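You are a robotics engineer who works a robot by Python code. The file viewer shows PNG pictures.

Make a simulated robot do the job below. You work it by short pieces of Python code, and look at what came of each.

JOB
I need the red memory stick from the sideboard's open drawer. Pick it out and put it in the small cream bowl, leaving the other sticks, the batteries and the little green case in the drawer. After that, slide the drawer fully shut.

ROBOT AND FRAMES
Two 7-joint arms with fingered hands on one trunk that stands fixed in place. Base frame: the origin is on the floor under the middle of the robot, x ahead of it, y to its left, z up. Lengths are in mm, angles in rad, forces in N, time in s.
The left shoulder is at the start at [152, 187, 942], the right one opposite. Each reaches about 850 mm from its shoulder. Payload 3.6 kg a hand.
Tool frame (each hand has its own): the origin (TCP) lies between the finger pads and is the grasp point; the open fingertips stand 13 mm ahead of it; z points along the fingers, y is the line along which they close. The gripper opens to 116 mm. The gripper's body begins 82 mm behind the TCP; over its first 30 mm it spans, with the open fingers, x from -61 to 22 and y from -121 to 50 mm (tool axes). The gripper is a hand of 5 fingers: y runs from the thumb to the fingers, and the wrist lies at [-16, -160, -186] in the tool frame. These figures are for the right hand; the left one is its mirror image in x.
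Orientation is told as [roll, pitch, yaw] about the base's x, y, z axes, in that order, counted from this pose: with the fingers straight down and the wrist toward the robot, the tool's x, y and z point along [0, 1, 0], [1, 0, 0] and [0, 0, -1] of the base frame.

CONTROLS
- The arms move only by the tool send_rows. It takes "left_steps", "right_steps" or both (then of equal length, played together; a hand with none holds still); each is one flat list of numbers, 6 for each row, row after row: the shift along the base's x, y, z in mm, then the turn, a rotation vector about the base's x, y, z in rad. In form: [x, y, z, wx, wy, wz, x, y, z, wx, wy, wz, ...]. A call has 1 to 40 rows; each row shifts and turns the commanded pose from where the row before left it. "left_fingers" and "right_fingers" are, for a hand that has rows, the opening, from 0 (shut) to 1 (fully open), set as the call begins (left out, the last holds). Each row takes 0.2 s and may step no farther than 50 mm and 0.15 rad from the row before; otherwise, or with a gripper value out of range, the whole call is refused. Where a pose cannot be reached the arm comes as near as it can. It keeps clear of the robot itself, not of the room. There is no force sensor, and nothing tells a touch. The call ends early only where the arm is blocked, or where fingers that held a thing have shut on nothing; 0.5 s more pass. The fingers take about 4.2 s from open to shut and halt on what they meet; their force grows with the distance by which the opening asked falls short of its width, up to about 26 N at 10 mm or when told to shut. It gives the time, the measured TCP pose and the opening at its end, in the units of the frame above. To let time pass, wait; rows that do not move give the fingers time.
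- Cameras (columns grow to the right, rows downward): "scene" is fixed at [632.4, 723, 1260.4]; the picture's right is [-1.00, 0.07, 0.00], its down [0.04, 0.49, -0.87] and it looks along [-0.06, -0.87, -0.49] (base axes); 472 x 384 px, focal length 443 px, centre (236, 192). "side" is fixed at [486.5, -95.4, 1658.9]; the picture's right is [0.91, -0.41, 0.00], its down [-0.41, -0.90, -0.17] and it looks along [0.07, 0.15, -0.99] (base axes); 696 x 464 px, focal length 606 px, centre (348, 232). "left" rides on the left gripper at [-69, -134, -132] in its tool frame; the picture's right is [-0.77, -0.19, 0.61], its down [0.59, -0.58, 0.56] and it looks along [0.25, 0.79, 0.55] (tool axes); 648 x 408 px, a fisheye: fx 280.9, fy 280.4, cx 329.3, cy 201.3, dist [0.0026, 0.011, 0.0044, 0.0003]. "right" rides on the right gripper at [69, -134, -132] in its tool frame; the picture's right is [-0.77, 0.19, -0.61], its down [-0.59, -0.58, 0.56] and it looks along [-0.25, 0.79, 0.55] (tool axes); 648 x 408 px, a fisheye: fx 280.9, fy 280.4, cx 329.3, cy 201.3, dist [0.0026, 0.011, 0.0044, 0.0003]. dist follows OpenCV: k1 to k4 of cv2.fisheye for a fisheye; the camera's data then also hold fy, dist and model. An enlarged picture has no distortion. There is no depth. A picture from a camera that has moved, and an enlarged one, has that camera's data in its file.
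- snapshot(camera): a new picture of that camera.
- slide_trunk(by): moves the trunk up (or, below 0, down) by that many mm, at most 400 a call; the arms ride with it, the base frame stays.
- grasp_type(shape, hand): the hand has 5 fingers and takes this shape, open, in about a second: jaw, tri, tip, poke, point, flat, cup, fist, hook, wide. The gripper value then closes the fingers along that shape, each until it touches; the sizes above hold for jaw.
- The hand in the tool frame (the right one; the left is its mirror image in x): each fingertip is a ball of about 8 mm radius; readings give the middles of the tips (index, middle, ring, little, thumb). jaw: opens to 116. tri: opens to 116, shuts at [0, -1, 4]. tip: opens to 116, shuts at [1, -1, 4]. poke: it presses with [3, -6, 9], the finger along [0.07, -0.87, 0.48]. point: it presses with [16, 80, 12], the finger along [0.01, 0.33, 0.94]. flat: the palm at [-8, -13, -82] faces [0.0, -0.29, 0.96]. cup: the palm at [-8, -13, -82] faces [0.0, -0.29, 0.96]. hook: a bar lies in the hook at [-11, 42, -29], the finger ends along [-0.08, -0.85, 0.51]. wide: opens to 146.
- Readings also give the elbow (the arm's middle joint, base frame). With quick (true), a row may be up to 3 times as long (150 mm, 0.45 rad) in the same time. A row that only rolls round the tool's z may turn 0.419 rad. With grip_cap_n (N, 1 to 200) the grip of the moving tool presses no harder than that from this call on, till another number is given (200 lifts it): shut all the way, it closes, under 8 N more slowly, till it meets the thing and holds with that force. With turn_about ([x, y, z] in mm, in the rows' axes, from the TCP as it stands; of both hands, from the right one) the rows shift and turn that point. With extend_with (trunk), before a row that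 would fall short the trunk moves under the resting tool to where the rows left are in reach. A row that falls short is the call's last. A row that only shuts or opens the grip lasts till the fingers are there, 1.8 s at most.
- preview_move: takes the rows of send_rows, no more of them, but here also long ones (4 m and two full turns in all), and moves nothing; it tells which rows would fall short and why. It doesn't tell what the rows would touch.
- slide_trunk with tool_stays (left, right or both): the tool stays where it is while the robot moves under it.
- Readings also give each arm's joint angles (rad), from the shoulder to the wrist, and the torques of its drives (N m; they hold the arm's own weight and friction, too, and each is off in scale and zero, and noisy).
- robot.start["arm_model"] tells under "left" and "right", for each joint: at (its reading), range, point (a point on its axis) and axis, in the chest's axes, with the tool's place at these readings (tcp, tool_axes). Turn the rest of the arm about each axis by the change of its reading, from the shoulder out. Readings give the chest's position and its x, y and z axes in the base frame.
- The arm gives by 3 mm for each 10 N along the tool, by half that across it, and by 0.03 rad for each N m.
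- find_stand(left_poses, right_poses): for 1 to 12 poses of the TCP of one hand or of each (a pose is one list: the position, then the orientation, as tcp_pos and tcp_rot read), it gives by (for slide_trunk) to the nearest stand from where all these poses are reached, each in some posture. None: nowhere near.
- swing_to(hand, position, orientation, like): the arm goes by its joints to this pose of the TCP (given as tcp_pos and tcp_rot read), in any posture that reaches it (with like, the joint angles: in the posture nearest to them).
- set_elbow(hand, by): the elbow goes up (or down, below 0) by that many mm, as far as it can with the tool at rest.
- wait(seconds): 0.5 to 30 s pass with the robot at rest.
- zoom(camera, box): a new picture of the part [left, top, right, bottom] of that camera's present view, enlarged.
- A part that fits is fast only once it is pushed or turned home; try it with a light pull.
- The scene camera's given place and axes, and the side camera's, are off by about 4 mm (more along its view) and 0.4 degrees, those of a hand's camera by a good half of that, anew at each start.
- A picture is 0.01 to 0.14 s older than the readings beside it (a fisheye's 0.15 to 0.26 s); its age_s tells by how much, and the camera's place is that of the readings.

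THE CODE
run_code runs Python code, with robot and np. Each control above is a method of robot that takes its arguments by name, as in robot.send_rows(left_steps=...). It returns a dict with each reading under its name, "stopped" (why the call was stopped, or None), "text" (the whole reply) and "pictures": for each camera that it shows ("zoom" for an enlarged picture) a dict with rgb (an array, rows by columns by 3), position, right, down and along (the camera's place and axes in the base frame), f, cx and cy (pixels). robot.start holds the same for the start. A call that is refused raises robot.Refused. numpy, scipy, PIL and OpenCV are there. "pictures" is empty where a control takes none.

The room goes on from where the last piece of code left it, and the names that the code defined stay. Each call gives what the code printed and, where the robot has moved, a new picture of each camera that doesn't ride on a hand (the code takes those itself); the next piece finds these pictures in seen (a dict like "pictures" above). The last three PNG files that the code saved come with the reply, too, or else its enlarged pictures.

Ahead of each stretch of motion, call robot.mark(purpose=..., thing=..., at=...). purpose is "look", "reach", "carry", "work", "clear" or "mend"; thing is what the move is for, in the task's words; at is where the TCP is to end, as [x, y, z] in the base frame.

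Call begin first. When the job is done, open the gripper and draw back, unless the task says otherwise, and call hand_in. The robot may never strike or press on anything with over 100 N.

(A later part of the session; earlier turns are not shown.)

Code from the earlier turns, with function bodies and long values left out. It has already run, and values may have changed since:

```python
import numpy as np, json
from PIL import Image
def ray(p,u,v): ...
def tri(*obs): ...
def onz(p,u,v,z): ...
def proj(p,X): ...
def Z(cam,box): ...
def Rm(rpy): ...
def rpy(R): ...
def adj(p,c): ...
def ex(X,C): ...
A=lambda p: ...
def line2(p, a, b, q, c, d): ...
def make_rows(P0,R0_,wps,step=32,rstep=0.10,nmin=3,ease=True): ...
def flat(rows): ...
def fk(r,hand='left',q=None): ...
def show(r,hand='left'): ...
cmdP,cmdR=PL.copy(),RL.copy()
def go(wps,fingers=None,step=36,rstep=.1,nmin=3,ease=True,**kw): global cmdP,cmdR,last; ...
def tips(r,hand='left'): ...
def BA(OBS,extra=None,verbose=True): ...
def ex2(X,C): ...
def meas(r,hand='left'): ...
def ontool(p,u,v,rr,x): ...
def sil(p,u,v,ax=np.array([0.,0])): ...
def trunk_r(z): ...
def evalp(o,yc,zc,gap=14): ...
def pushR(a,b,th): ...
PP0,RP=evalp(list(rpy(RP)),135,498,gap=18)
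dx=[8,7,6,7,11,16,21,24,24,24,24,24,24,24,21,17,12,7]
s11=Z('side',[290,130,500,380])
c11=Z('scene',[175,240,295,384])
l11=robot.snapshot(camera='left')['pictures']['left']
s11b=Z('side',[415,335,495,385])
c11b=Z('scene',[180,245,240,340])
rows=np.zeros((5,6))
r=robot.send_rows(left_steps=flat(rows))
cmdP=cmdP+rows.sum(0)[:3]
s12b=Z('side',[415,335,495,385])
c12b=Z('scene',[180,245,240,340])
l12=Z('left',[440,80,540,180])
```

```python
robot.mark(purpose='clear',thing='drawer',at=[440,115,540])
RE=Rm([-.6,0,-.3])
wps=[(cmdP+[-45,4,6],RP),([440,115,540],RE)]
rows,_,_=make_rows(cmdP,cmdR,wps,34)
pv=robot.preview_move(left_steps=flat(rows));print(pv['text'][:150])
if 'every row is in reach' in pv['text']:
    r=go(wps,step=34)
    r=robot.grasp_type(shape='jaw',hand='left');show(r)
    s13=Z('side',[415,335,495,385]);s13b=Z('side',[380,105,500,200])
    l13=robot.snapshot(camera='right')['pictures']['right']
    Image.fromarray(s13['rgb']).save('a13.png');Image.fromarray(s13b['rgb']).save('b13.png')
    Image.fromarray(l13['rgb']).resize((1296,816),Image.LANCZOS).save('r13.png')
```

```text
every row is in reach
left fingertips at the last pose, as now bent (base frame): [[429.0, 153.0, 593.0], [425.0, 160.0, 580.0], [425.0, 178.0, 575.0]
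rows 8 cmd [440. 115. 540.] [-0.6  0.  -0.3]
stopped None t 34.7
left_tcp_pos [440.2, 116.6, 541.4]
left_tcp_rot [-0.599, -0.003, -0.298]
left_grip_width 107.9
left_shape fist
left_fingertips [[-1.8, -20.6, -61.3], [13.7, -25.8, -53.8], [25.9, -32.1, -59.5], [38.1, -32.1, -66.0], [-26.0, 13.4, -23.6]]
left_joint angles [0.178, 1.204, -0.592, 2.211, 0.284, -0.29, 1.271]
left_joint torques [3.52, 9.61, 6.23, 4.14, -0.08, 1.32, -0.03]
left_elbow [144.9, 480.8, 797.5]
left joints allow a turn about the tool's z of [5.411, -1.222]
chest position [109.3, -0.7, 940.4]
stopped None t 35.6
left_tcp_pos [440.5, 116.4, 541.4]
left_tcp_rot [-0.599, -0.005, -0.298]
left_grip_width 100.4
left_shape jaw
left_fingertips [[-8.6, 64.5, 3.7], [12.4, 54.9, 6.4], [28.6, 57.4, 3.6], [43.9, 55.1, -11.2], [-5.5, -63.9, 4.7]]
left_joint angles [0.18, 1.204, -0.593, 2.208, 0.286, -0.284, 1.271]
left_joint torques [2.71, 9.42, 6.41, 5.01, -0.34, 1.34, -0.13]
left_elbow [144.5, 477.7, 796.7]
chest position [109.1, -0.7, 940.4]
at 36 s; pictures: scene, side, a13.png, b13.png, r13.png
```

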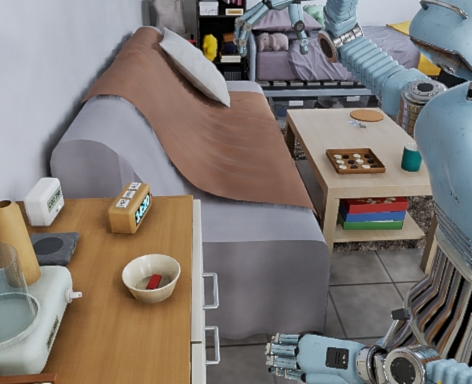

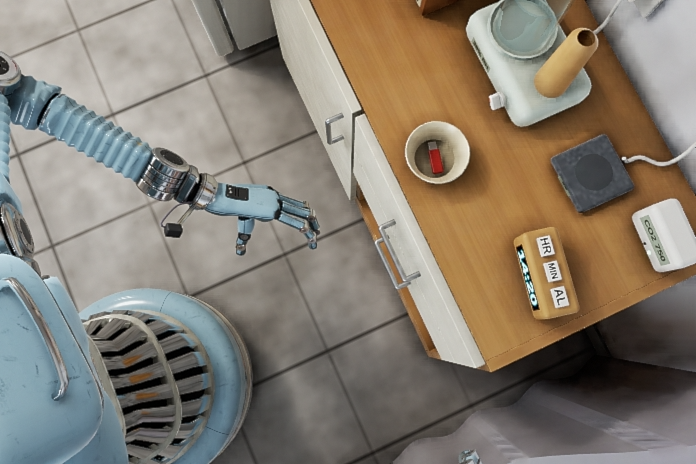

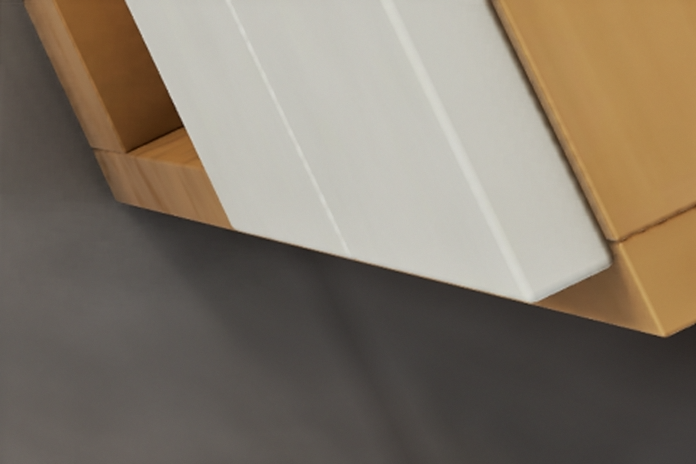

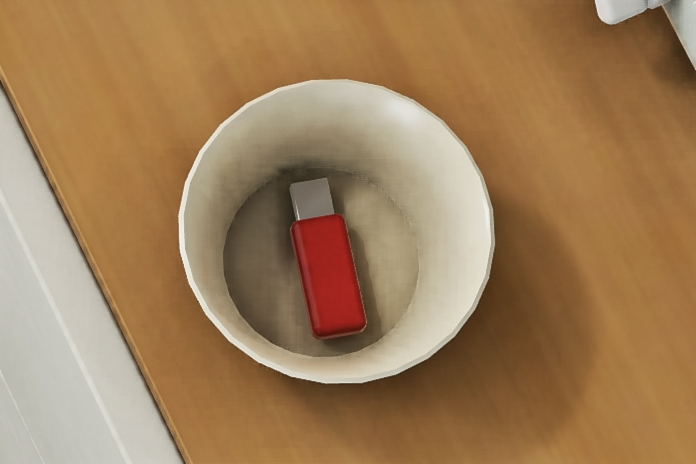

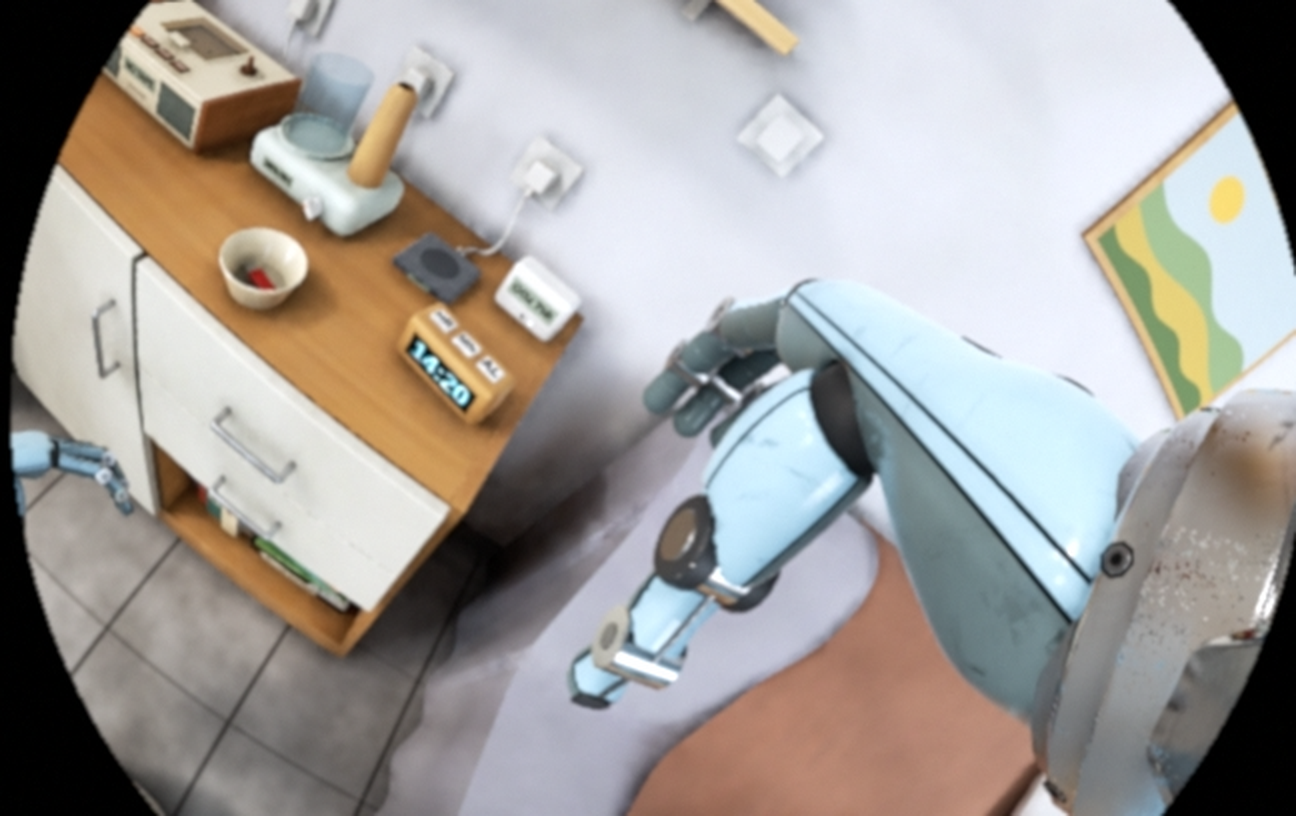

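Request:
hand_in()

```text
Handed in.
```

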